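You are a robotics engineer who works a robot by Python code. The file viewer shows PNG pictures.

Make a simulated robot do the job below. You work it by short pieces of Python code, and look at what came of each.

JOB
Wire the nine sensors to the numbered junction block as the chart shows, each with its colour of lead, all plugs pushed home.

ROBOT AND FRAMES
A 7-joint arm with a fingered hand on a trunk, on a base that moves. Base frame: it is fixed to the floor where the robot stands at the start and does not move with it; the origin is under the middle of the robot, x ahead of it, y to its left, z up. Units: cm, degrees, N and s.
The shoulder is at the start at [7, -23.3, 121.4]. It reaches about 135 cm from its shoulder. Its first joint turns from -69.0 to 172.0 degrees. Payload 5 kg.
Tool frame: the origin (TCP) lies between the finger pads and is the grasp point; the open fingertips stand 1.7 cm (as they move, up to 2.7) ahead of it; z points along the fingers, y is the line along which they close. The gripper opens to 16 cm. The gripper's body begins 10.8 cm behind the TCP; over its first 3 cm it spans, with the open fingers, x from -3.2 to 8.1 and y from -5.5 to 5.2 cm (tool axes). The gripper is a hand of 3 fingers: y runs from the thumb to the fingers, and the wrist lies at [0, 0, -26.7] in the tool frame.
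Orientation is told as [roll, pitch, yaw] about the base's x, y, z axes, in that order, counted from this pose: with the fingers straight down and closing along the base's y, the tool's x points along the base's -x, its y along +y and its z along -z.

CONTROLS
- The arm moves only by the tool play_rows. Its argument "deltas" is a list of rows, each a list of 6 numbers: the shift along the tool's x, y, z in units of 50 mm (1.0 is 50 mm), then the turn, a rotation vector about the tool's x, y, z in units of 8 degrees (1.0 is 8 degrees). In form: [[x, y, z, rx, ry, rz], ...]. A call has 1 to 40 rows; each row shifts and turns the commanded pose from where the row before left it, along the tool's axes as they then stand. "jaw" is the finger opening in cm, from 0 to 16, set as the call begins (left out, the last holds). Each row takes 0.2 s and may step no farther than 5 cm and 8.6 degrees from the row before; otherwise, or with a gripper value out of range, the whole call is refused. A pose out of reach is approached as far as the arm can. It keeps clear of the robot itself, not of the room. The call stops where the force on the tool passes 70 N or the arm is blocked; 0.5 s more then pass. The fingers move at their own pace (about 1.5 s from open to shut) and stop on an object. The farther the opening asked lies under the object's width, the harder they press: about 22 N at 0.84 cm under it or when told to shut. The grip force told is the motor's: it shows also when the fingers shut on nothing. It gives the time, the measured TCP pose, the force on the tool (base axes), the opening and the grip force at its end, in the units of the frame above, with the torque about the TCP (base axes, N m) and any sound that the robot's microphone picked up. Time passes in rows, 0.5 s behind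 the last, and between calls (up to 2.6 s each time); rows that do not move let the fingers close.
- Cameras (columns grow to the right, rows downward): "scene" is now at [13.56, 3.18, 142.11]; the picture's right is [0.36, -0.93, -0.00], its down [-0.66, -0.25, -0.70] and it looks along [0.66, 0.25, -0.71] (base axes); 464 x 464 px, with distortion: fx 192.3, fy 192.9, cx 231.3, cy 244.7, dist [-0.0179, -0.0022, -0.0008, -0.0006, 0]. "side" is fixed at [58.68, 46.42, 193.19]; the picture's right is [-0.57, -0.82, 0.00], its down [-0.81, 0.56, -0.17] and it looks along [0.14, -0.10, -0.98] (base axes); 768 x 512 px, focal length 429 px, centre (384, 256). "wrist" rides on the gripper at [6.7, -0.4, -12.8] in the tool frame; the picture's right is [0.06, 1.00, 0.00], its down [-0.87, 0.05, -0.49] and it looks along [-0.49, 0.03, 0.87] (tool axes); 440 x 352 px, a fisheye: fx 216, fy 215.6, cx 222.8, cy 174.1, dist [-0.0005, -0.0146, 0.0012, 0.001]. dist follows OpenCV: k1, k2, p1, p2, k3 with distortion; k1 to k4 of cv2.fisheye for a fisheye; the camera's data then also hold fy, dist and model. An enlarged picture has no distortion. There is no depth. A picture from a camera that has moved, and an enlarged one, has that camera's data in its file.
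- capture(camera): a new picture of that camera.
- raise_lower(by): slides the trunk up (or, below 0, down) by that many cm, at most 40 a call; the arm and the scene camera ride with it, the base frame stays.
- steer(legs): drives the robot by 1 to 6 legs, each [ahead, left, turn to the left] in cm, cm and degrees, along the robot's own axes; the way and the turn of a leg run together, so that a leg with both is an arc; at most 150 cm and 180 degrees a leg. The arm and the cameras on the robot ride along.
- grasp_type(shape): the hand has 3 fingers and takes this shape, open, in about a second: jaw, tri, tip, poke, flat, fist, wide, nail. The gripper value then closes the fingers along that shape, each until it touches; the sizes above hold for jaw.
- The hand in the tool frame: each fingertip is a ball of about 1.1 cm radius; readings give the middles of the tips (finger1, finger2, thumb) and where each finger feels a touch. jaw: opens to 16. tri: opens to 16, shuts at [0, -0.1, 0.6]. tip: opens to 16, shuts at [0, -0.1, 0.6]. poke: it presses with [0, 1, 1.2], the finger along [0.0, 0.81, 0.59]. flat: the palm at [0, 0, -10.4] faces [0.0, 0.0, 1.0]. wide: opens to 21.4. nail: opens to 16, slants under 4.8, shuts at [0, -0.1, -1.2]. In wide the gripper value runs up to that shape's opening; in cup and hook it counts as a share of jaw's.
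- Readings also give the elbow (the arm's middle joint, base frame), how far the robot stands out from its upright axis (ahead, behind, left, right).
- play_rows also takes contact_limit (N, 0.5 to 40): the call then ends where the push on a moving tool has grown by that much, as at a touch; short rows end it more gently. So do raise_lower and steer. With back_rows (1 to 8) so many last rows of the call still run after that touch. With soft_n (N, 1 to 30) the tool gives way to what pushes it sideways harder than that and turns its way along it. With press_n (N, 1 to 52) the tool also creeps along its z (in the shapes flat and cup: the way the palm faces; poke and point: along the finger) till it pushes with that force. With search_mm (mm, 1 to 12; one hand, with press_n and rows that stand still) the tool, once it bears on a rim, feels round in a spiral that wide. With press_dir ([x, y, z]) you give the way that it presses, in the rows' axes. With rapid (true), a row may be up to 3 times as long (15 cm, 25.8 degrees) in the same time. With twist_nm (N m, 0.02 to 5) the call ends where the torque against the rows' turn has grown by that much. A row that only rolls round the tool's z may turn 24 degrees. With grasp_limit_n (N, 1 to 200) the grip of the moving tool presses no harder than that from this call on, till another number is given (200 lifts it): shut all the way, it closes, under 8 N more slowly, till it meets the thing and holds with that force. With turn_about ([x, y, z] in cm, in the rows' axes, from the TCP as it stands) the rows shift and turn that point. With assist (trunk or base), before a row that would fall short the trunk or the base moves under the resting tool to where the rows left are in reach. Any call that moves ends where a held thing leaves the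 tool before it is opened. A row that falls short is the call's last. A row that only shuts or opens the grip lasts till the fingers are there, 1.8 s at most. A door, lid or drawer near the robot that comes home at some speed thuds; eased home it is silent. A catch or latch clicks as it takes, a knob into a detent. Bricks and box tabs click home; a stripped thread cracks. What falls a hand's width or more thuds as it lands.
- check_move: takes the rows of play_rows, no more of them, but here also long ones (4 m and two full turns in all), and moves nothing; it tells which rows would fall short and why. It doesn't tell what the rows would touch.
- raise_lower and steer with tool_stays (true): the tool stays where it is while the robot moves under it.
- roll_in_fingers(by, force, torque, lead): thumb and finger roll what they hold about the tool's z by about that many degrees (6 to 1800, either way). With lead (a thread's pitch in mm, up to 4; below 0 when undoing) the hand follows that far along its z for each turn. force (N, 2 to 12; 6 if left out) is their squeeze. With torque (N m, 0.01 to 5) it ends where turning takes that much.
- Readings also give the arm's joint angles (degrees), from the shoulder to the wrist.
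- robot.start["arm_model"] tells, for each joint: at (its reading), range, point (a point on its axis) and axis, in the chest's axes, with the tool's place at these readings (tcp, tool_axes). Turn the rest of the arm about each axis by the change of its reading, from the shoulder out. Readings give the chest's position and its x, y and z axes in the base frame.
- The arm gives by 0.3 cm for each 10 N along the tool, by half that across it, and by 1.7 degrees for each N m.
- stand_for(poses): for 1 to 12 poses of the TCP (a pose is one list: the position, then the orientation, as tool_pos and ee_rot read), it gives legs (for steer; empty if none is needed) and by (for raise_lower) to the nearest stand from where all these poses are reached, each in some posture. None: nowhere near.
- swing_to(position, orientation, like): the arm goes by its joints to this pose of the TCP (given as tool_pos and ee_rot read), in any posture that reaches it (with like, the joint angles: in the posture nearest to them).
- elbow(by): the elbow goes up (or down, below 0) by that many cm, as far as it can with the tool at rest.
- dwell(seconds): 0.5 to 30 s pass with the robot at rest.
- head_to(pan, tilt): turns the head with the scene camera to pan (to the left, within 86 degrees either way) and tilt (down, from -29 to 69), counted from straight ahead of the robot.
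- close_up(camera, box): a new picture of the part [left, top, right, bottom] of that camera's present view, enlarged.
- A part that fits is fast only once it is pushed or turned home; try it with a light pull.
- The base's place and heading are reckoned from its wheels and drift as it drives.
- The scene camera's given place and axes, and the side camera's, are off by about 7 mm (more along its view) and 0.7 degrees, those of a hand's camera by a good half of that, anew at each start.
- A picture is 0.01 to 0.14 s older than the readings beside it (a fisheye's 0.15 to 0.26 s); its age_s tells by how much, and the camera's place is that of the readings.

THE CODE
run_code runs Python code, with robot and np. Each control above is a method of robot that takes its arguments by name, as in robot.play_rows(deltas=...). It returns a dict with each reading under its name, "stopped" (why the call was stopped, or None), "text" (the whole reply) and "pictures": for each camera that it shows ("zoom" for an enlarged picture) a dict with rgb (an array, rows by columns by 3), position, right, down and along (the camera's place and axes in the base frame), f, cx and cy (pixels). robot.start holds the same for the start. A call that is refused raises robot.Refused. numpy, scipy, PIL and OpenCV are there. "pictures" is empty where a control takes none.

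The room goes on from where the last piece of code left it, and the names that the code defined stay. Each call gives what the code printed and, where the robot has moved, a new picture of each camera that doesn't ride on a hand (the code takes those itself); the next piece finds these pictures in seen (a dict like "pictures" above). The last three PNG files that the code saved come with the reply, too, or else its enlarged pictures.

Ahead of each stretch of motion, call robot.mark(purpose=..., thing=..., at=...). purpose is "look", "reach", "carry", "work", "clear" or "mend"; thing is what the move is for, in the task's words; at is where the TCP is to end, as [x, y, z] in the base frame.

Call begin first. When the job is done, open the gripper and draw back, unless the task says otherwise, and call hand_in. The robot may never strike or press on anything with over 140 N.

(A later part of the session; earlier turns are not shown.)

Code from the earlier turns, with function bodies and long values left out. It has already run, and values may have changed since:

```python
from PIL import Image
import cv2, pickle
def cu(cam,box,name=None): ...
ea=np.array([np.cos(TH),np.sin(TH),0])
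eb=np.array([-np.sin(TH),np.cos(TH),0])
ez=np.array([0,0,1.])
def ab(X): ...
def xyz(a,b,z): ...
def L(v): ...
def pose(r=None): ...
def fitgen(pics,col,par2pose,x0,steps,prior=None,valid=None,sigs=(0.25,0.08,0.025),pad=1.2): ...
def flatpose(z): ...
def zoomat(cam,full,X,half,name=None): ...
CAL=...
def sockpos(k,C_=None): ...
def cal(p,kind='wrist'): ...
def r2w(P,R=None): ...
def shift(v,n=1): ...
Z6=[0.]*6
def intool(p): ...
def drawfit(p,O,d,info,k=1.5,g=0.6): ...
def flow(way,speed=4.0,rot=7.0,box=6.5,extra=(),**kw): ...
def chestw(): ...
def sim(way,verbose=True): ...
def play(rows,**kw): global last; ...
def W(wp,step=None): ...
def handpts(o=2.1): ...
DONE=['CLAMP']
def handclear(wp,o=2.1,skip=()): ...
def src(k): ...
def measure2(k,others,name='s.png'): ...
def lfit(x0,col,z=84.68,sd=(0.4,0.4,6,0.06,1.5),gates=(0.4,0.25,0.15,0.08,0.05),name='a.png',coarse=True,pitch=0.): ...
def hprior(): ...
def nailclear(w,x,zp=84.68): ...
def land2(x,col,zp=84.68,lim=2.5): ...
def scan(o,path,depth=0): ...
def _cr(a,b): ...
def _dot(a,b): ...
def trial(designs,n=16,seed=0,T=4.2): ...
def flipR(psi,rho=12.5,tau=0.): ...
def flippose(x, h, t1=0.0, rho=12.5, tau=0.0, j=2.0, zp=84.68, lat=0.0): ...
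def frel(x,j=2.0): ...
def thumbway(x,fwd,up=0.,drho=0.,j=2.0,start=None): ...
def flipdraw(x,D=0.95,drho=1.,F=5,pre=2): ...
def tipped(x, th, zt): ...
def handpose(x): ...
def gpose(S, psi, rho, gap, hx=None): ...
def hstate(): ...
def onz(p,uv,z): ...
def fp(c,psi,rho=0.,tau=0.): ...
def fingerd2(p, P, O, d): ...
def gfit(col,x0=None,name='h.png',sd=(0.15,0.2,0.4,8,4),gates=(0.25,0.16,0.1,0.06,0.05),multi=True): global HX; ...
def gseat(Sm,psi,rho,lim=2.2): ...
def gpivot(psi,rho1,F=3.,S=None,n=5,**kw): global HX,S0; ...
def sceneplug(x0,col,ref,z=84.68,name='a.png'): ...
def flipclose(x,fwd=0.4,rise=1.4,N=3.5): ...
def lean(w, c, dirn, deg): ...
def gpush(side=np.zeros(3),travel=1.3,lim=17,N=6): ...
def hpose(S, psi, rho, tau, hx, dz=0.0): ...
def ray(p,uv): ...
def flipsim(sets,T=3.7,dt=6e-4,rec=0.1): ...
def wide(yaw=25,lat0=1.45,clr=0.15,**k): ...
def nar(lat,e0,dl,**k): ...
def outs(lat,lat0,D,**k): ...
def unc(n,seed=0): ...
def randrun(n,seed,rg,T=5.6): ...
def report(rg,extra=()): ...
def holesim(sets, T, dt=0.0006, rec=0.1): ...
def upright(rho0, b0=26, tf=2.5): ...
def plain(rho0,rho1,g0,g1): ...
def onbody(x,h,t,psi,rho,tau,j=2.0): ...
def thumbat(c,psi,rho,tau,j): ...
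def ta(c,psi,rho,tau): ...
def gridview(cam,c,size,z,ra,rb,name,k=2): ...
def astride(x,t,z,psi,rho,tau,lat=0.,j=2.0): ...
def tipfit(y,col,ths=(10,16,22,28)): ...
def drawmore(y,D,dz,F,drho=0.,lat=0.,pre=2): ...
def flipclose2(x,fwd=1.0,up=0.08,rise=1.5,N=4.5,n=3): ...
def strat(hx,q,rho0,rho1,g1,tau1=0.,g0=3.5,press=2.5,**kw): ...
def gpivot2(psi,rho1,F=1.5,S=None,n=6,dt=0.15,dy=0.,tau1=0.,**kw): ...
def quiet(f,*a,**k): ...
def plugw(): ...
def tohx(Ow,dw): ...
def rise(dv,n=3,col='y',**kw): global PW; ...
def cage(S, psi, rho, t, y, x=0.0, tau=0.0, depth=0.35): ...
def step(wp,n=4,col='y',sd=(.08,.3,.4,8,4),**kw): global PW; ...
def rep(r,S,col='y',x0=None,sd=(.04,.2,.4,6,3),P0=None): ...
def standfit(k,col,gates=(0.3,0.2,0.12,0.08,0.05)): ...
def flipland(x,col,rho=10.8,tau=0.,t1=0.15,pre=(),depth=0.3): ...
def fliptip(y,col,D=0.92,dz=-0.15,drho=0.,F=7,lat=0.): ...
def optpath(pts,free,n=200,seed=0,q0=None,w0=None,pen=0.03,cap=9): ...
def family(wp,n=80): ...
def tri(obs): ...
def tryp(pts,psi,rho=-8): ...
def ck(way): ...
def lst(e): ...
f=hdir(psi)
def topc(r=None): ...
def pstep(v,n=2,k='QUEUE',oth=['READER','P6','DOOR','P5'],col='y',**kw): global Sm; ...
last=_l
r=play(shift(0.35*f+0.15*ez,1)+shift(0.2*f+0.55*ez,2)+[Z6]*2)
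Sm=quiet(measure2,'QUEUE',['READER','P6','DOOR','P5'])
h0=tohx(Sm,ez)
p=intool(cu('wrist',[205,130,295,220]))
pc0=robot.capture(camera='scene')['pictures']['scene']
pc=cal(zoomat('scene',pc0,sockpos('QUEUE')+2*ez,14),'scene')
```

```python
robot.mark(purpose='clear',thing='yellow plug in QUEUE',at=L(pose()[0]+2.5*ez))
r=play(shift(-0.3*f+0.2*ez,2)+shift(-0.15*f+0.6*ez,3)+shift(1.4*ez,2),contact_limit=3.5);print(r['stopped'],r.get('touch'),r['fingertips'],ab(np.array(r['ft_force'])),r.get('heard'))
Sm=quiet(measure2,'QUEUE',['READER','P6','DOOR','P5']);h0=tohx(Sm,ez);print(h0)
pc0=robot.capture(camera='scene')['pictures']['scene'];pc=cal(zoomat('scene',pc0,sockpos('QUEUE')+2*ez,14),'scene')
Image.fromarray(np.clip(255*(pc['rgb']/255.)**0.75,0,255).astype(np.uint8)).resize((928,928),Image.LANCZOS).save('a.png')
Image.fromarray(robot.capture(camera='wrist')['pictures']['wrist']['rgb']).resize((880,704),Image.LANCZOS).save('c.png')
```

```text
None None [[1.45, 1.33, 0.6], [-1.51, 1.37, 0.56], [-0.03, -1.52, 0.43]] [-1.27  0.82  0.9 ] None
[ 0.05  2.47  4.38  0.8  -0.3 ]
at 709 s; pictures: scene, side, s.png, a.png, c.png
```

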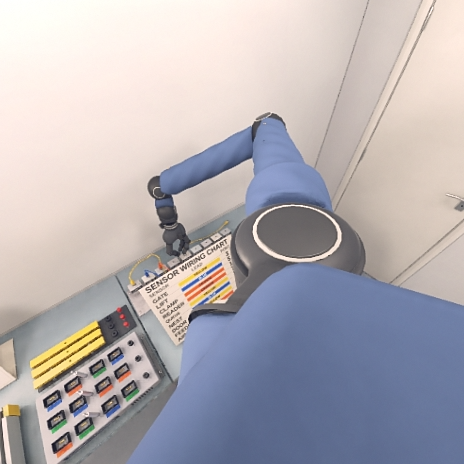

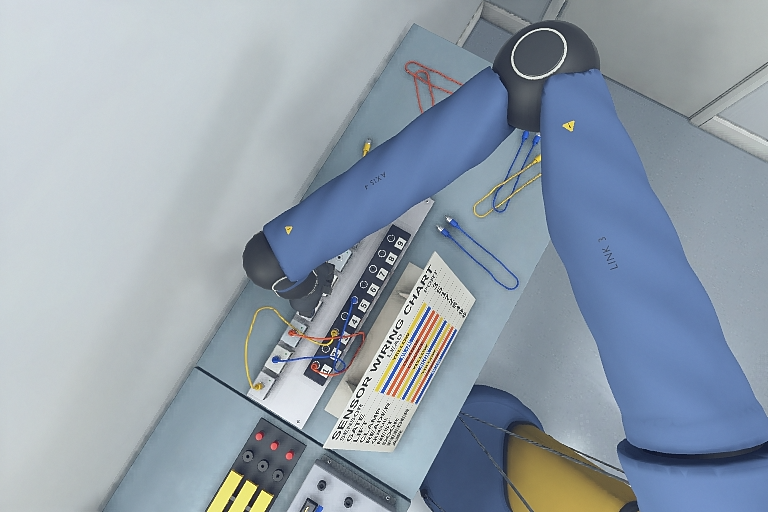

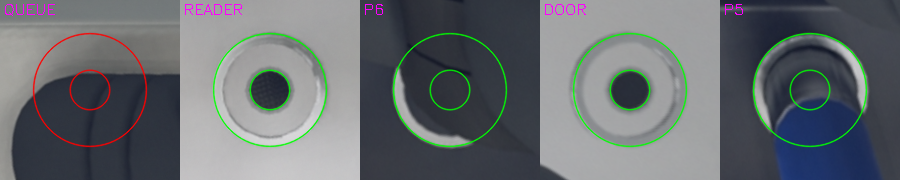

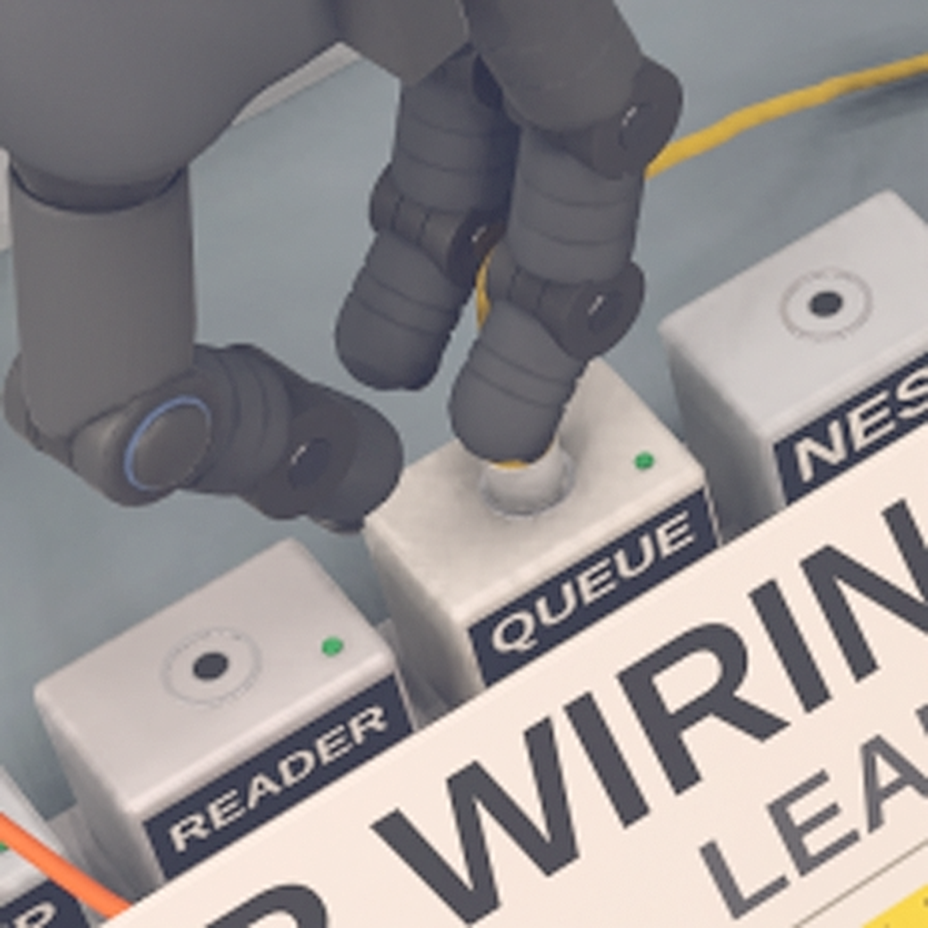

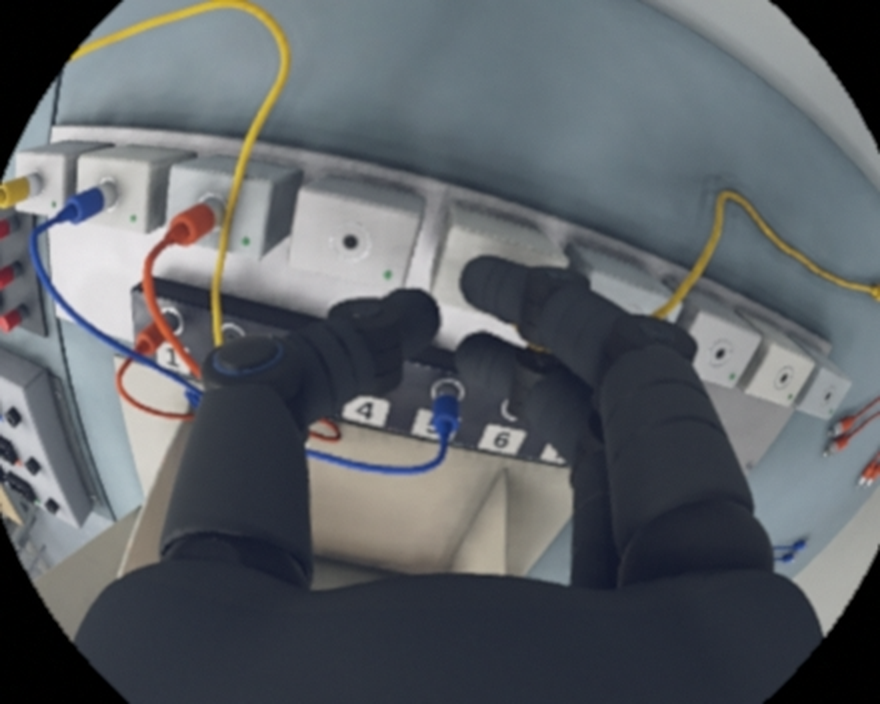

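```python
DONE.append('QUEUE')
ps=cal(robot.capture(camera='side')['pictures']['side'],'side');pz=cal(cu('side',[367-45,150-30,367+45,150+30],'a.png'),'side')
print(pz['rgb'].shape)
```

```text
(512, 768, 3)
at 709 s; pictures: a.png
```

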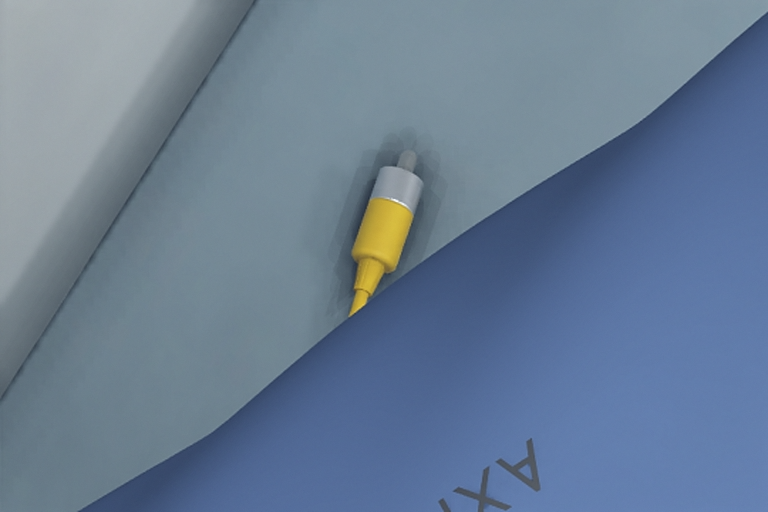

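```python
A=ab(onz(pz,(402,177),84.7));B=ab(onz(pz,(375,262),84.7));x0=np.array([A[0],A[1],np.degrees(np.arctan2(A[1]-B[1],A[0]-B[0]))]);print(x0)
xx,e=fitgen([pz],'y',flatpose(CAL['z'][0]),x0,[0.1,0.1,2],sigs=(0.25,0.08,0.025),pad=2.0);print(xx,e);x=xx
wp=flippose(x,1.0,rho=11);print(handclear(wp));cp,cR=chestw();family(wp,n=60)
Pn,Rn=r2w(*pose());print(ab(Pn))
for mid in ([((91.5,15,101),95,0,-8),((96,3,104),10,5,-5),((101,-12,97),-55,10,0)],):
    way=[(Pn+5*ez,Rn)]+[fp(*m) for m in mid]+[flippose(x,4.0,rho=11),wp];print(sim(way))
```

```text
[101.81 -23.45 -75.94]
[101.8  -23.4  -77.26] 0.545307341248819
sens 3.8 block 15.7 wall 6.6 table 1.7 plug 29.2 QUEUE
[-65. 107.   9.  77. -39.   7.  21.] elbow [ 71. -16. 155.] chart 25 wall 6
[-64. 118. -10.  79. -21.  14.  36.] elbow [ 77.  -9. 159.] chart 25 wall 6
[-63. 112.  -1.  78. -31.  11.  28.] elbow [ 74. -13. 157.] chart 25 wall 6
[ -2.  66.   6.  68. -81. -35. -12.] elbow [ 58. -20. 128.] chart 19 wall 5
[ -2.  71.  -5.  69. -76. -26.  -8.] elbow [ 59. -22. 133.] chart 21 wall 5
[  2.  76. -17.  71. -71. -20.  -4.] elbow [ 60. -22. 137.] chart 22 wall 5
[ 10.  80. -30.  72. -67. -15.  -1.] elbow [ 61. -22. 140.] chart 23 wall 5
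[ 21.  82. -47.  72. -64. -11.   2.] elbow [ 62. -22. 142.] chart 24 wall 5
[ 32.  83. -60.  73. -62.  -9.   3.] elbow [ 63. -22. 143.] chart 24 wall 5
[ 49.  84. -80.  73. -60.  -7.   5.] elbow [ 64. -22. 145.] chart 24 wall 5
[ 59.  20.  90.  69.  77. -28. 112.] elbow [ 81.  24. 124.] chart 9 wall 2
[ 63.  84. -97.  74. -58.  -5.   7.] elbow [ 65. -21. 146.] chart 25 wall 5
[ 66.  21. 100.  71.  70. -18. 106.] elbow [ 83.  24. 130.] chart 14 wall 3
[  73.   83. -109.   74.  -56.   -4.    8.] elbow [ 65. -21. 147.] chart 25 wall 5
[ 80.  26. 117.  74.  55.  -2.  94.] elbow [ 87.  22. 141.] chart 24 wall 5
[  84.   83. -122.   74.  -55.   -2.    9.] elbow [ 66. -21. 148.] chart 25 wall 5
[ 86.  29. 125.  76.  46.   4.  87.] elbow [ 87.  19. 146.] chart 24 wall 6
[ 92.  33. 132.  77.  36.   9.  79.] elbow [ 87.  16. 151.] chart 25 wall 6
[  94.   82. -135.   75.  -52.   -1.   11.] elbow [ 67. -20. 149.] chart 25 wall 5
[ 98.  38. 139.  78.  26.  13.  71.] elbow [ 86.  12. 154.] chart 25 wall 6
[ 103.   80. -147.   75.  -50.    1.   13.] elbow [ 68. -19. 150.] chart 25 wall 6
[90.33 17.69 95.08]
    [ 90.  18. 100.] [  86.   78. -105.  112.  -73.   -9. -132.] m 11 chart 13.0 wall 13.9
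    [ 91.  15. 102.] [  87.   83. -105.  116.  -69.  -15. -127.] m 13 chart 12.8 wall 15.4
    [ 96.   3. 105.] [  89.   88. -102.  106.  -76.  -11.  -55.] m 8 chart 13.2 wall 11.4
    [101. -12.  98.] [  84.   88. -106.   89.  -67.  -10.   -7.] m 9 chart 18.8 wall 6.4
    [101. -21.  91.] [  78.   85. -111.   76.  -60.   -5.    7.] m 20 chart 24.8 wall 5.2
    [101. -21.  88.] [  76.   83. -112.   74.  -56.   -3.    8.] m 28 chart 24.8 wall 5.3
(7.862870188344364, 12.75105854176936, 5.246742468517283, 0.003955493793491627)
at 709 s; pictures: none, as the robot has not moved
```

```python
robot.mark(purpose='reach',thing='free plug of the QUEUE lead',at=L(W(wp)[0]))
way=[(Pn+6.5*ez,Rn),fp((95,5,105),20,3,-8),fp((100.5,-13,98),-55,9,-2),flippose(x,4.0,rho=11),wp]
print(sim(way))
flow([W(way[0],2.5)]+[W(w) for w in way[1:4]]+[W(way[4],1.5)],speed=4,rot=7.8,box=3,jaw=2.0)
x=lfit(x,'y',z=84.72,sd=(.5,.5,6,.25,.3));frel(x)
Image.fromarray(robot.capture(camera='wrist')['pictures']['wrist']['rgb']).resize((880,704),Image.LANCZOS).save('c.png')
```

```text
[ 90.  18. 102.] [  87.   78. -105.  113.  -75.   -8. -131.] m 9 chart 13.0 wall 13.9
    [ 95.   5. 106.] [  90.   86. -102.  109.  -80.  -13.  -60.] m 4 chart 13.6 wall 12.1
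    [101. -13.  99.] [  85.   88. -106.   87.  -70.   -9.   -8.] m 5 chart 18.1 wall 6.3
    [101. -21.  91.] [  78.   85. -111.   76.  -60.   -5.    7.] m 18 chart 25.3 wall 5.2
    [101. -21.  88.] [  76.   83. -112.   74.  -56.   -3.    8.] m 28 chart 24.8 wall 5.3
(4.120941334668959, 13.035031499472005, 5.24687821564018, 0.004118245112530161)
rows 31
t 715.3 stopped: None
  tool_pos [101.18, 22.54, 87.54] | ee_rot [-11.2, 0.0, 37.9] | ft_force [-1.2, 0.0, -0.7] | torque [-0.01, 0.02, 0.02] | opening 1.92 | grip_force 0.1 | fingertips [[1.53, 2.01, 0.61], [-1.44, 2.12, 0.61], [0.04, -2.2, 0.47]] | joint angles [72.6, 83.7, -108.2, 74.4, -56.3, -4.3, 7.8] | elbow [67.33, 7.9, 147.42]
  * joints allow a turn about the tool's z of [160.0, -180.0]
   pinch ab [102.21 -21.16  87.04] psi 167.9 tilt -4.9 roll -12.9 elbow ab [ 65. -20. 147.] chart 24.8 wall 5.4
lfit [101.6  -23.36 -76.88  84.57   0.1 ] n 158 q 143 rms 0.009
   t/lat/up  thumb [-0.04 -0.36  2.87] f1 [4.11 1.14 2.01] f2 [ 4.13 -1.86  1.98]  yaw err -0.1
at 715 s; pictures: scene, side, a.png, c.png
```

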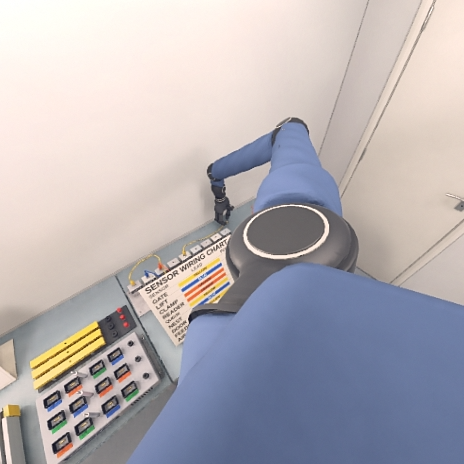

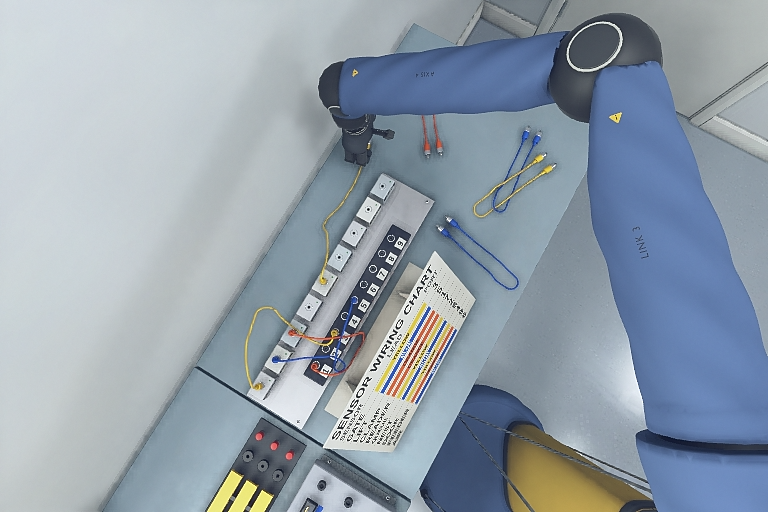

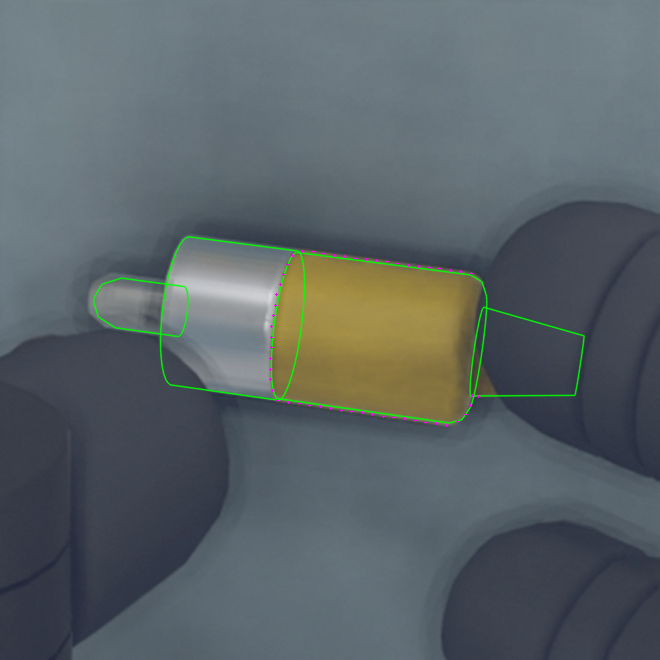

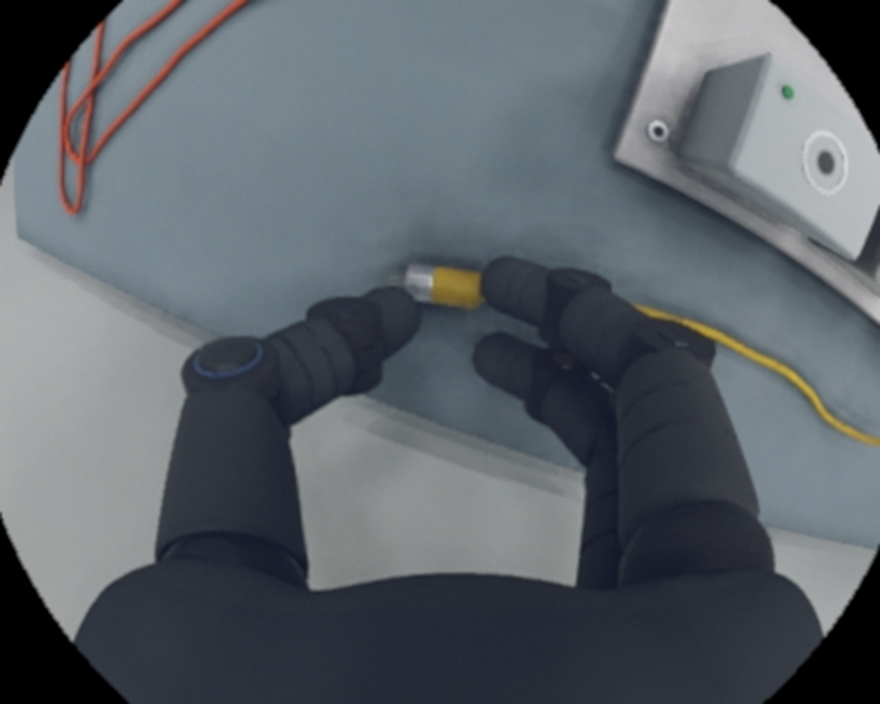

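```python
y,o,F=flipland(x,'y')
ok=abs(o[2,1])<0.25 and -0.02<o[2,0]<0.4 and F>1.5 and not (last['touch'][0] or last['touch'][1]);print('ok',ok)
if ok: z,good=fliptip(y,'y',lat=-o[2,1])
```

```text
landed None F [-0.43 -0.45  5.78]
   touch [None, None, array([101.54, -23.13,  85.64])] tips [array([ 99.17, -19.55,  85.67]), array([102.04, -18.77,  85.66]), array([101.54, -23.22,  86.6 ])]
lfit [101.59 -23.23 -76.96  84.8    1.01] n 186 q 160 rms 0.010
   t/lat/up  thumb [-0.    0.    1.73] f1 [4.16 1.5  0.97] f2 [ 4.19 -1.5   0.95]  yaw err -0.0
ok True
draw None F fwd -0.1 lat -0.1 up 6.5
   touch [None, None, array([101.74, -23.74,  85.57])] tips [array([ 99.42, -20.5 ,  85.46]), array([102.29, -19.72,  85.44]), array([101.88, -24.26,  86.38])]
lfit [101.69 -23.62 -72.83  84.66 -37.1 ] n 166 q 151 rms 0.008
   t/lat/up  thumb [0.55 0.02 1.65] f1 [ 3.44  1.22 -1.58] f2 [ 3.28 -1.78 -1.48]  yaw err -4.2
good True
at 719 s; pictures: scene, side, a.png
```

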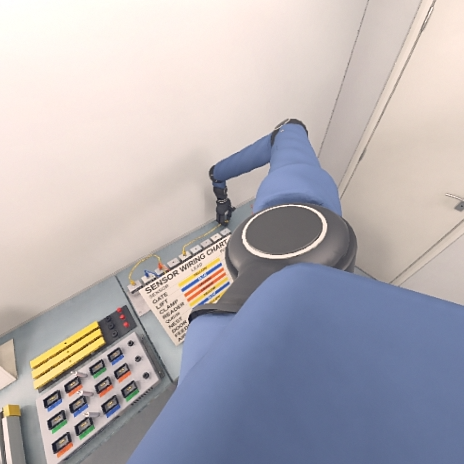

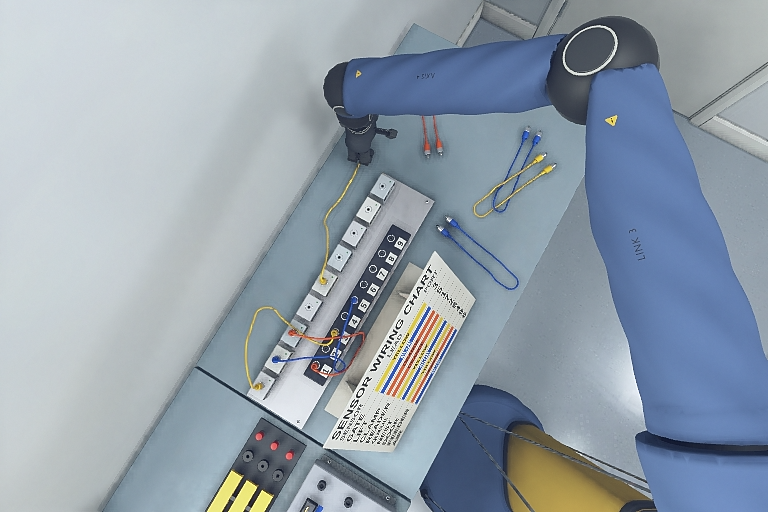

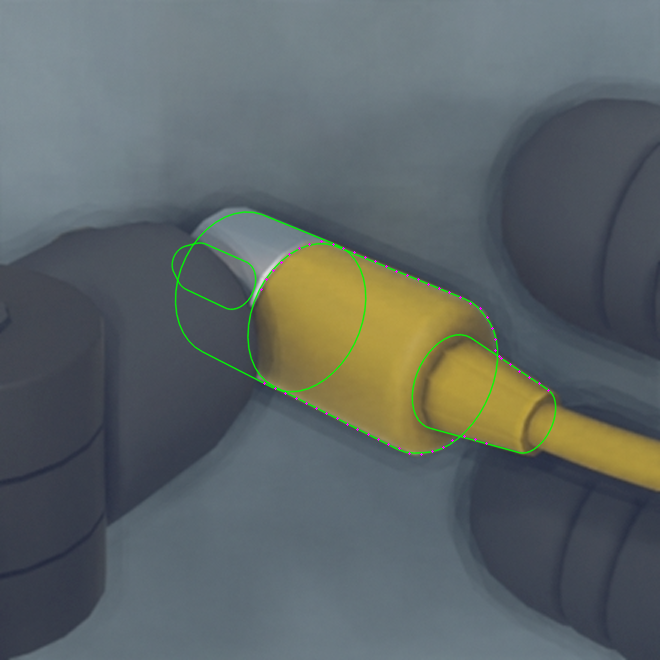

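```python
flipclose(z);gfit('y',x0=[0,0.2,2.1,27,0],sd=(.15,.2,.5,10,5));print(hstate())
S=sockpos('P2');print(ab(S))
cu('side',[235,260,400,400],'a.png')
pc0=robot.capture(camera='scene')['pictures']['scene'];zoomat('scene',pc0,sockpos('CLAMP')+3*ez,40,'b.png')
```

```text
shut None [-0.6   0.83 -0.3 ] 0.71 3.4 [[1.45, 0.65, 0.63], [-1.54, 0.82, 0.65], [-0.01, -1.86, 0.39]] [[0.63, 0.35, 0.38], [-0.67, 0.48, 0.36], [0.1, -1.02, 0.87]]
gfit [-0.    0.07  2.26 23.34  2.55] pin end [ 0.12 -1.06  3.22] n 89 q 83 rms 0.007 sd [0.04 0.04 0.08 1.35 1.26] t of pads [2.39 2.58 1.69] gaps [-0.05  0.07  0.09]
pin tip [101.48 -23.88  84.55] psi -76.9 rho 10.4 tau 0.1 lean [-4.82 31.52]
[82.86 28.78 87.39]
at 721 s; pictures: scene, side, h.png, a.png, b.png
```

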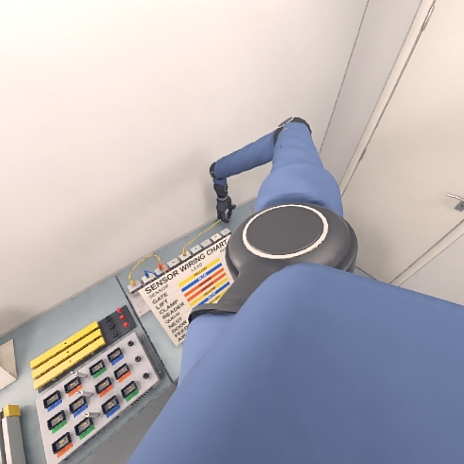

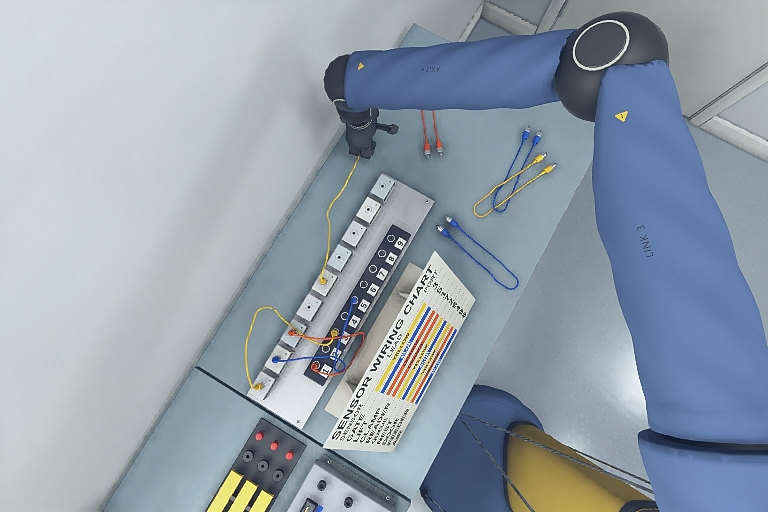

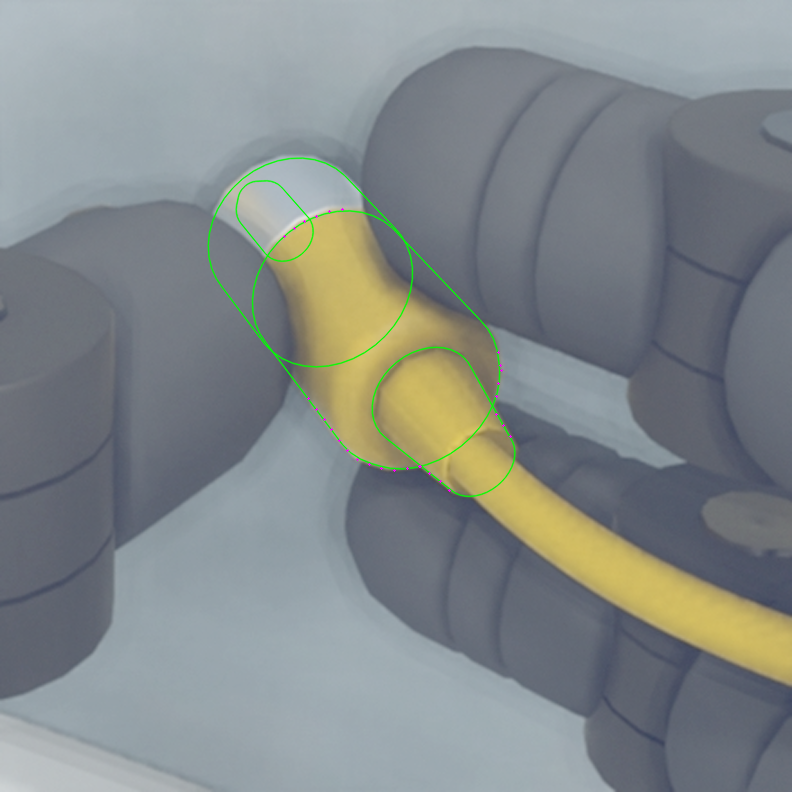

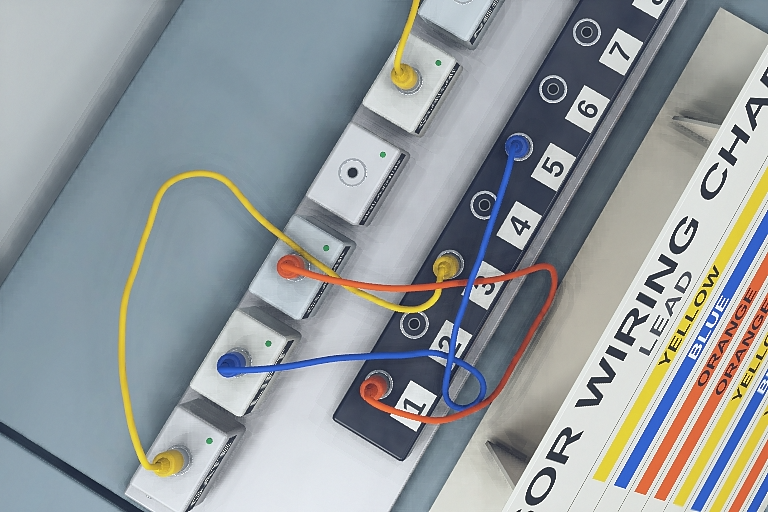

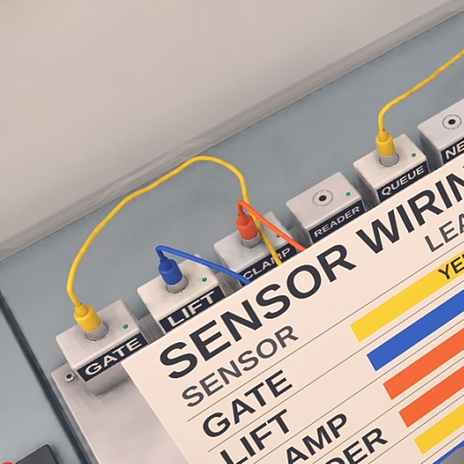

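```python
def plan(a0,a1,b0,b1,z=92.,k=32,name='a.png',hands=()):
    ps=cal(robot.capture(camera='side')['pictures']['side'],'side');c=xyz((a0+a1)/2,(b0+b1)/2,z)
    pz=cal(zoomat('side',ps,c,0.62*np.hypot(a1-a0,b1-b0)*429/(193-z)*0.8),'side')
    B,A=np.meshgrid(b1-np.arange((b1-b0)*k)/k,a1-np.arange((a1-a0)*k)/k);X=A[...,None]*ea+B[...,None]*eb+z*ez-pz['position'];w=X@pz['along']
    im=cv2.remap(pz['rgb'],(pz['cx']+pz['f']*(X@pz['right'])/w).astype(np.float32),(pz['cy']+pz['f']*(X@pz['down'])/w).astype(np.float32),cv2.INTER_CUBIC)
    px=lambda a,b:(int((b1-b)*k),int((a1-a)*k))
    for a in range(int(a0)+int(a0)%2,int(a1)+1,2):
        cv2.putText(im,str(a),(2,px(a,0)[1]+4),0,0.45,(255,0,255),1)
        for b in range(int(b0)+int(b0)%2,int(b1)+1,2): cv2.circle(im,px(a,b),1,(255,0,255),-1)
    for b in range(int(b0)+int(b0)%2,int(b1)+1,2): cv2.putText(im,str(b),(px(0,b)[0]-8,12),0,0.45,(255,0,255),1)
    for wp,col in hands:
        H=handpts(0.6);X=wp[0]+H[:,:3]@wp[1].T
        for q,r_ in zip(X,H[:,3]):
            if q[2]-r_<z+4: cv2.circle(im,px(q@ea,q@eb),int(r_*k),col,1,cv2.LINE_AA)
    Image.fromarray(im).save(name);return im
plan(72,102,10,42,hands=[(gpose(S,165,-3,-0.9,[0,0.1,2.3,3,0]),(0,255,0))])
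print(np.round(handpts(0.6),1))
for psi_ in (-150,-165,180,165,150,30,15,0,-20): print(psi_,handclear(gpose(S,psi_,-3,-0.9,[0,0.1,2.3,3,0]),0.6),'|',handclear(gpose(S,psi_,-10,-0.3),0.6))
```

```text
[[  0.   -1.5   0.5   1.1]
 [  0.   -1.7   0.2   1.1]
 [  0.   -1.8  -0.1   1.2]
 [  0.   -2.   -0.4   1.2]
 [  0.   -2.2  -0.7   1.2]
 [  0.   -2.4  -1.    1.2]
 [  0.   -2.5  -1.2   1.2]
 [  0.   -2.5  -1.2   1.2]
 [  0.   -3.1  -1.8   1.3]
 [  0.   -3.6  -2.4   1.3]
 [  0.   -4.1  -3.    1.4]
 [  0.   -4.7  -3.6   1.4]
 [  0.   -5.2  -4.2   1.5]
 [  0.   -5.7  -4.7   1.5]
 [  0.   -5.7  -4.7   1.5]
 [  0.   -5.5  -5.6   1.5]
 [  0.   -5.2  -6.4   1.5]
 [  0.   -4.9  -7.2   1.6]
 [  0.   -4.6  -8.1   1.6]
 [  0.   -4.4  -8.9   1.6]
 [  0.   -4.1  -9.8   1.6]
 [  1.5   1.4   0.6   1. ]
 [  1.5   1.7   0.4   1. ]
 [  1.5   2.    0.1   1. ]
 [  1.5   2.3  -0.2   1.1]
 [  1.5   2.6  -0.4   1.1]
 [  1.5   2.9  -0.6   1.1]
 [  1.5   3.3  -0.9   1.2]
 [  1.5   3.3  -0.9   1.2]
 [  1.5   3.6  -1.5   1.2]
 [  1.5   4.   -2.1   1.2]
 [  1.5   4.4  -2.8   1.2]
 [  1.5   4.7  -3.4   1.3]
 [  1.5   5.1  -4.    1.3]
 [  1.5   5.4  -4.6   1.4]
 [  1.5   5.4  -4.6   1.4]
 [  1.5   5.1  -5.6   1.4]
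 [  1.5   4.8  -6.5   1.4]
 [  1.5   4.5  -7.4   1.4]
 [  1.5   4.1  -8.4   1.4]
 [  1.5   3.8  -9.4   1.4]
 [  1.5   3.5 -10.3   1.4]
 [ -1.5   1.4   0.6   1. ]
 [ -1.5   1.7   0.4   1. ]
 [ -1.5   2.    0.1   1. ]
 [ -1.5   2.3  -0.2   1.1]
 [ -1.5   2.6  -0.4   1.1]
 [ -1.5   2.9  -0.6   1.1]
 [ -1.5   3.3  -0.9   1.2]
 [ -1.5   3.3  -0.9   1.2]
 [ -1.5   3.6  -1.5   1.2]
 [ -1.5   4.   -2.1   1.2]
 [ -1.5   4.4  -2.8   1.2]
 [ -1.5   4.7  -3.4   1.3]
 [ -1.5   5.1  -4.    1.3]
 [ -1.5   5.4  -4.6   1.4]
 [ -1.5   5.4  -4.6   1.4]
 [ -1.5   5.1  -5.6   1.4]
 [ -1.5   4.8  -6.5   1.4]
 [ -1.5   4.5  -7.4   1.4]
 [ -1.5   4.1  -8.4   1.4]
 [ -1.5   3.8  -9.4   1.4]
 [ -1.5   3.5 -10.3   1.4]
 [  0.   -2.3 -13.5   3.4]
 [  0.    0.  -13.5   3.4]
 [  0.    2.3 -13.5   3.4]
 [  6.7  -0.4 -13.3   1.7]
 [  4.5  -0.4 -14.5   1.7]
 [  0.    0.  -18.    3.7]
 [  0.    0.  -22.    3.8]
 [  0.    0.  -26.7   4.5]]
-150 sens 2.0 block 1.2 wall 22.0 table 4.8 plug 0.7 P1 | sens 2.2 block 1.5 wall 22.1 table 5.4 plug 0.8 P1
-165 sens 2.1 block 1.2 wall 21.8 table 4.8 plug 1.2 P1 | sens 2.2 block 1.5 wall 21.9 table 5.4 plug 1.3 P1
180 sens 2.3 block 1.2 wall 22.0 table 4.8 plug 1.5 P3 | sens 2.3 block 1.5 wall 22.0 table 5.4 plug 1.9 P1
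165 sens 2.1 block 1.2 wall 21.8 table 4.8 plug 1.1 P3 | sens 2.1 block 1.5 wall 21.8 table 5.4 plug 1.3 P3
150 sens 2.0 block 1.2 wall 22.0 table 4.8 plug 0.7 P3 | sens 2.1 block 1.5 wall 21.8 table 5.4 plug 0.8 P3
30 sens 2.5 block 1.2 wall 21.7 table 4.8 plug 0.7 P3 | sens 2.6 block 1.5 wall 19.7 table 5.4 plug 0.8 P3
15 sens 2.3 block 1.2 wall 21.0 table 4.8 plug 0.9 CLAMP | sens 2.4 block 1.5 wall 19.6 table 5.4 plug 0.9 CLAMP
0 sens 2.2 block 1.2 wall 20.8 table 4.8 plug 0.6 CLAMP | sens 2.3 block 1.5 wall 19.8 table 5.4 plug 0.7 CLAMP
-20 sens 2.3 block 1.2 wall 21.2 table 4.8 plug 1.0 P1 | sens 2.5 block 1.5 wall 20.5 table 5.4 plug 1.1 P1
at 721 s; pictures: a.png
```

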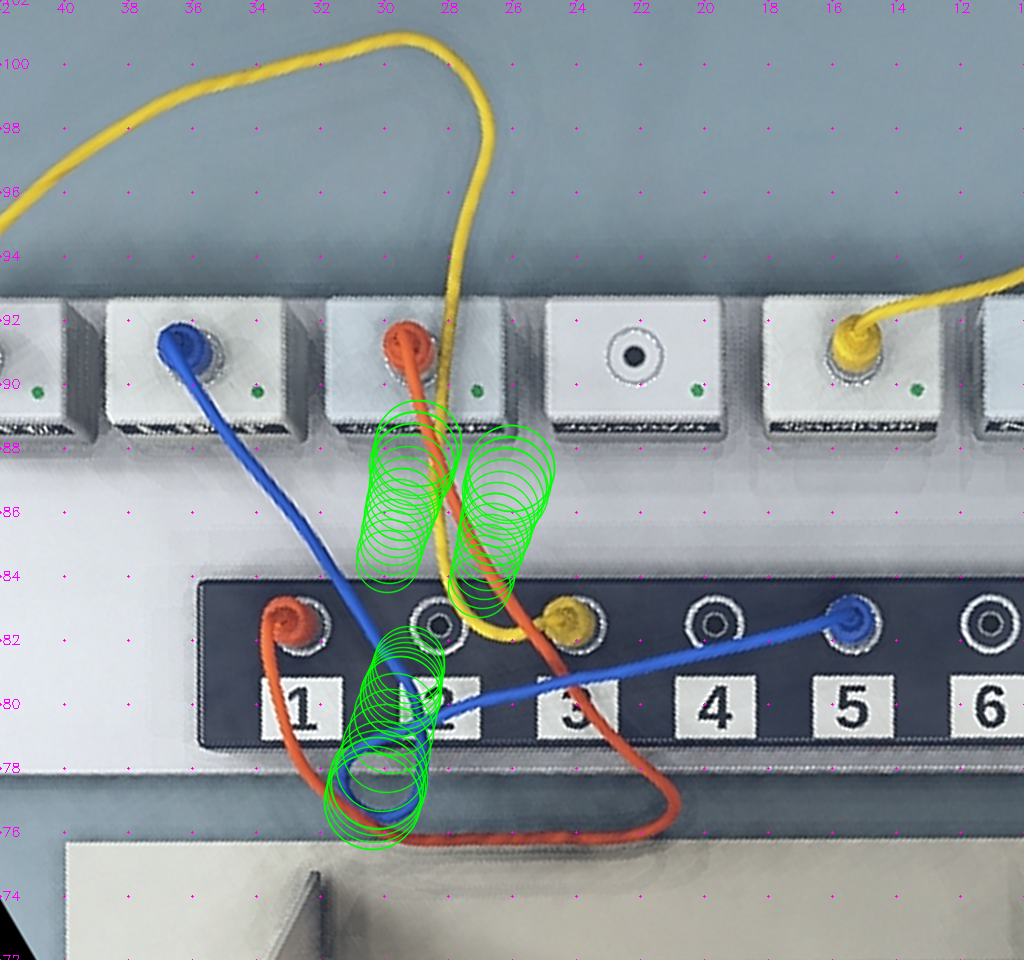

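```python
for pts in ([((101,-20,93),-85,8,0),((99,-5,102),-120,3,0),((95,14,105),-150,-3,0),((87.5,29,102.5),-165,-8,0),((85.3,30.6,99),-165,-10,0)],
            [((101,-20,93),-85,8,3),((99,-5,102),-120,0,6),((95,14,105),-150,-8,4),((87.5,29,102.5),-165,-10,0),((85.3,30.6,99),-165,-10,0)]):
    way=[fp(*p) for p in pts]+[fp((84.8,30.6,92.5),-165,-10,0),gpose(S,-170,-10,0),gpose(S,-170,0,-0.9,[-0.7,0.1,2.2,0,0])]
    print(sim(way));print()
```

```text
[101. -20.  94.] [  76.   86. -104.   76.  -65.   -3.   14.] m 19 chart 26.8 wall 4.6
    [ 99.  -5. 103.] [ 82.  87. -97.  91. -78.  -3.  62.] m 6 chart 22.6 wall 4.5
    [ 95.  14. 106.] [ 83.  82. -95. 109. -77.  -6. 114.] m 6 chart 18.1 wall 6.4
    [ 87.  29. 103.] [ 81.  72. -96. 123. -75. -18. 151.] m 8 chart 9.1 wall 13.6
    [ 85.  31. 100.] [ 77.  71. -98. 124. -72. -24. 153.] m 12 chart 5.8 wall 22.5
    [85. 31. 93.] [  72.   69. -100.  121.  -65.  -28.  150.] m 16 chart 4.2 wall 22.5
    [83. 29. 91.] [  71.   68. -102.  121.  -66.  -31.  156.] m 16 chart 2.4 wall 23.5
    [83. 29. 90.] [  71.   67. -101.  116.  -68.  -19.  154.] m 16 chart 3.9 wall 19.8
(6.197701069555324, 2.442817953014136, 4.5029366366097605, 0.007415505386627549)

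    [101. -20.  94.] [  76.   88. -104.   79.  -61.   -4.   15.] m 23 chart 26.6 wall 5.8
    [ 99.  -5. 103.] [ 82.  90. -98.  97. -72.  -8.  64.] m 12 chart 21.1 wall 6.5
    [ 95.  14. 106.] [ 83.  84. -96. 114. -74. -13. 116.] m 10 chart 16.7 wall 9.5
    [ 87.  29. 103.] [ 81.  73. -97. 124. -74. -20. 151.] m 10 chart 8.6 wall 15.3
    [ 85.  31. 100.] [ 78.  71. -99. 124. -71. -24. 153.] m 13 chart 5.8 wall 22.6
    [85. 31. 93.] [  73.   69. -101.  121.  -64.  -28.  150.] m 16 chart 4.2 wall 22.5
    [83. 29. 91.] [  71.   68. -102.  121.  -66.  -31.  156.] m 16 chart 2.4 wall 23.5
    [83. 29. 90.] [  72.   67. -101.  116.  -68.  -19.  154.] m 16 chart 3.9 wall 19.8
(10.10643126225231, 2.4428151709221853, 5.8299105017519395, 0.006367139997369975)
at 721 s; pictures: none, as the robot has not moved
```

```python
pre=[fp((101,-20,93),-85,8,3),fp((99,-5,102),-120,0,6),fp((95,14,105),-150,-5,4)]
for psi_,rho_ in ((-150,-5),(-160,-5),(-170,-5),(-160,0),(-150,0),(-160,5)):
    way=pre+[fp((87.5,29,102.5),psi_,rho_,0),fp((84.8,30.6,92.5),psi_,rho_,0),gpose(S,psi_,rho_,0),gpose(S,psi_,rho_,-0.9,[-0.7,0.1,2.2,-rho_,0])]
    print(psi_,rho_,np.round(sim(way,False),1),handclear(way[-1],0.6))
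pre=[fp((101,-20,93),-75,8,3),fp((99,-5,102),-50,0,0),fp((95,14,105),-20,-5,0)]
for psi_,rho_ in ((-30,-8),(-15,-8),(0,-8),(15,-8),(30,-8)):
    way=pre+[fp((87.5,29,102.5),psi_,rho_,0),fp((84.8,30.6,92.5),psi_,rho_,0),gpose(S,psi_,rho_,0),gpose(S,psi_,rho_,-0.9,[-0.7,0.1,2.2,-rho_,0])]
    print(psi_,rho_,np.round(sim(way,False),1),handclear(way[-1],0.6))
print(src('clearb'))
```

```text
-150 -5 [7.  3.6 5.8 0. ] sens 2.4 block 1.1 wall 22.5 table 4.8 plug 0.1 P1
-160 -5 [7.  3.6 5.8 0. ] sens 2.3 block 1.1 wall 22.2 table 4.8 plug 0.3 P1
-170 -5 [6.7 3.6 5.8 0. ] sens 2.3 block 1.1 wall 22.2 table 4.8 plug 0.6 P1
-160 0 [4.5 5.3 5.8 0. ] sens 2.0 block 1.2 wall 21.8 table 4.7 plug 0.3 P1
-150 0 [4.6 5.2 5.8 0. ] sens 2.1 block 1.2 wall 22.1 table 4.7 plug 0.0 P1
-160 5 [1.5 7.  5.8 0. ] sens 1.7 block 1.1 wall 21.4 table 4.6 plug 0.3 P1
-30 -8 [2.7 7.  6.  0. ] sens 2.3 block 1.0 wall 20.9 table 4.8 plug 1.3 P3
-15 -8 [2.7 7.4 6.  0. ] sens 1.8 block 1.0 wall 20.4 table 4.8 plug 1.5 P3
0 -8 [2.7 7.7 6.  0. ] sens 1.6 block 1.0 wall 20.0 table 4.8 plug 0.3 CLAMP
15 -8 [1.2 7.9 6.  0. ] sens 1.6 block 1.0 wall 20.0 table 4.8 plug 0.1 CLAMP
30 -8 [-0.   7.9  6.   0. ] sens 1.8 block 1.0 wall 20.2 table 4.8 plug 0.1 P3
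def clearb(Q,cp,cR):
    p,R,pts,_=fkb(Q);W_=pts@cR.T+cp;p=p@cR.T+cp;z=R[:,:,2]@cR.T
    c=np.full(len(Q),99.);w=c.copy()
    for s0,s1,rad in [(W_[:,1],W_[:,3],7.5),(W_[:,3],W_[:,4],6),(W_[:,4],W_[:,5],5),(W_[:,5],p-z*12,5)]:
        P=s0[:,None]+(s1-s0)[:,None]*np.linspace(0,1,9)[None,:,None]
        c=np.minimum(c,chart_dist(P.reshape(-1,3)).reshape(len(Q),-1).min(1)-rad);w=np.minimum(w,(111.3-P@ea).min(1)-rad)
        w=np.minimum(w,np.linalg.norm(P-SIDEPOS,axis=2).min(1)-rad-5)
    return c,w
at 721 s; pictures: none, as the robot has not moved
```

```python
psi=-165
way=[fp((101,-20.5,92),-82,8,3),fp((99,-5,102),-120,0,6),fp((95,14,105),-150,-5,4),fp((87.5,29,103),psi,-5,0),fp((85.3,30.6,100),psi,-4,0)]
print(sim(way));robot.mark(purpose='carry',thing='yellow lead from QUEUE to port 2',at=L(W(gpose(S,psi,-4,0))[0]))
flow([W(way[0],2.0)]+[W(w) for w in way[1:]],speed=3.0,rot=6,box=4)
gfit('y');print(hstate())
Image.fromarray(robot.capture(camera='wrist')['pictures']['wrist']['rgb']).resize((880,704),Image.LANCZOS).save('c.png')
plan(72,108,2,42,k=24);
```

```text
[101. -21.  93.] [  75.   88. -105.   79.  -60.   -4.   12.] m 24 chart 26.4 wall 5.9
    [ 99.  -5. 103.] [ 82.  90. -98.  97. -72.  -8.  64.] m 12 chart 21.1 wall 6.6
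    [ 95.  14. 106.] [ 84.  82. -95. 112. -77. -11. 116.] m 7 chart 17.3 wall 9.4
    [ 87.  29. 104.] [ 82.  71. -96. 121. -77. -14. 151.] m 7 chart 9.9 wall 14.4
    [ 85.  31. 101.] [ 79.  69. -97. 121. -76. -16. 153.] m 8 chart 7.2 wall 20.1
(6.6610390217285875, 7.197642569911201, 5.871183489597016, 0.005355088439539912)
rows 27
t 726.8 stopped: None
  tool_pos [64.83, 62.77, 100.35] | ee_rot [4.0, 0.0, -50.3] | ft_force [0.1, -0.4, -0.2] | torque [0.0, 0.03, -0.02] | opening 0.73 | grip_force 3.2 | fingertips [[1.45, 0.65, 0.63], [-1.54, 0.82, 0.65], [-0.01, -1.86, 0.39]] | joint angles [78.8, 69.4, -96.5, 121.5, -75.9, -16.1, 153.3] | elbow [72.72, 21.22, 146.33]
  * touch [[0.67, 0.45, 0.42], [-0.66, 0.46, 0.38], [0.06, -0.9, 0.88]]
  * joints allow a turn about the tool's z of [20.0, -320.0]
   pinch ab [85.53 29.94 99.81] psi 80.4 tilt 1.7 roll 0.9 elbow ab [ 75. -10. 146.] chart 7.3 wall 20.1
gfit [ 0.01  0.09  2.24 23.74  1.18] pin end [ 0.06 -1.05  3.2 ] n 86 q 75 rms 0.011 sd [0.04 0.04 0.09 1.36 1.22] t of pads [2.41 2.52 1.64] gaps [-0.07  0.08  0.11]
pin tip [84.58 30.51 96.79] psi -165.2 rho -4.0 tau -0.0 lean [19.    3.81]
at 727 s; pictures: scene, side, h.png, c.png, a.png
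```

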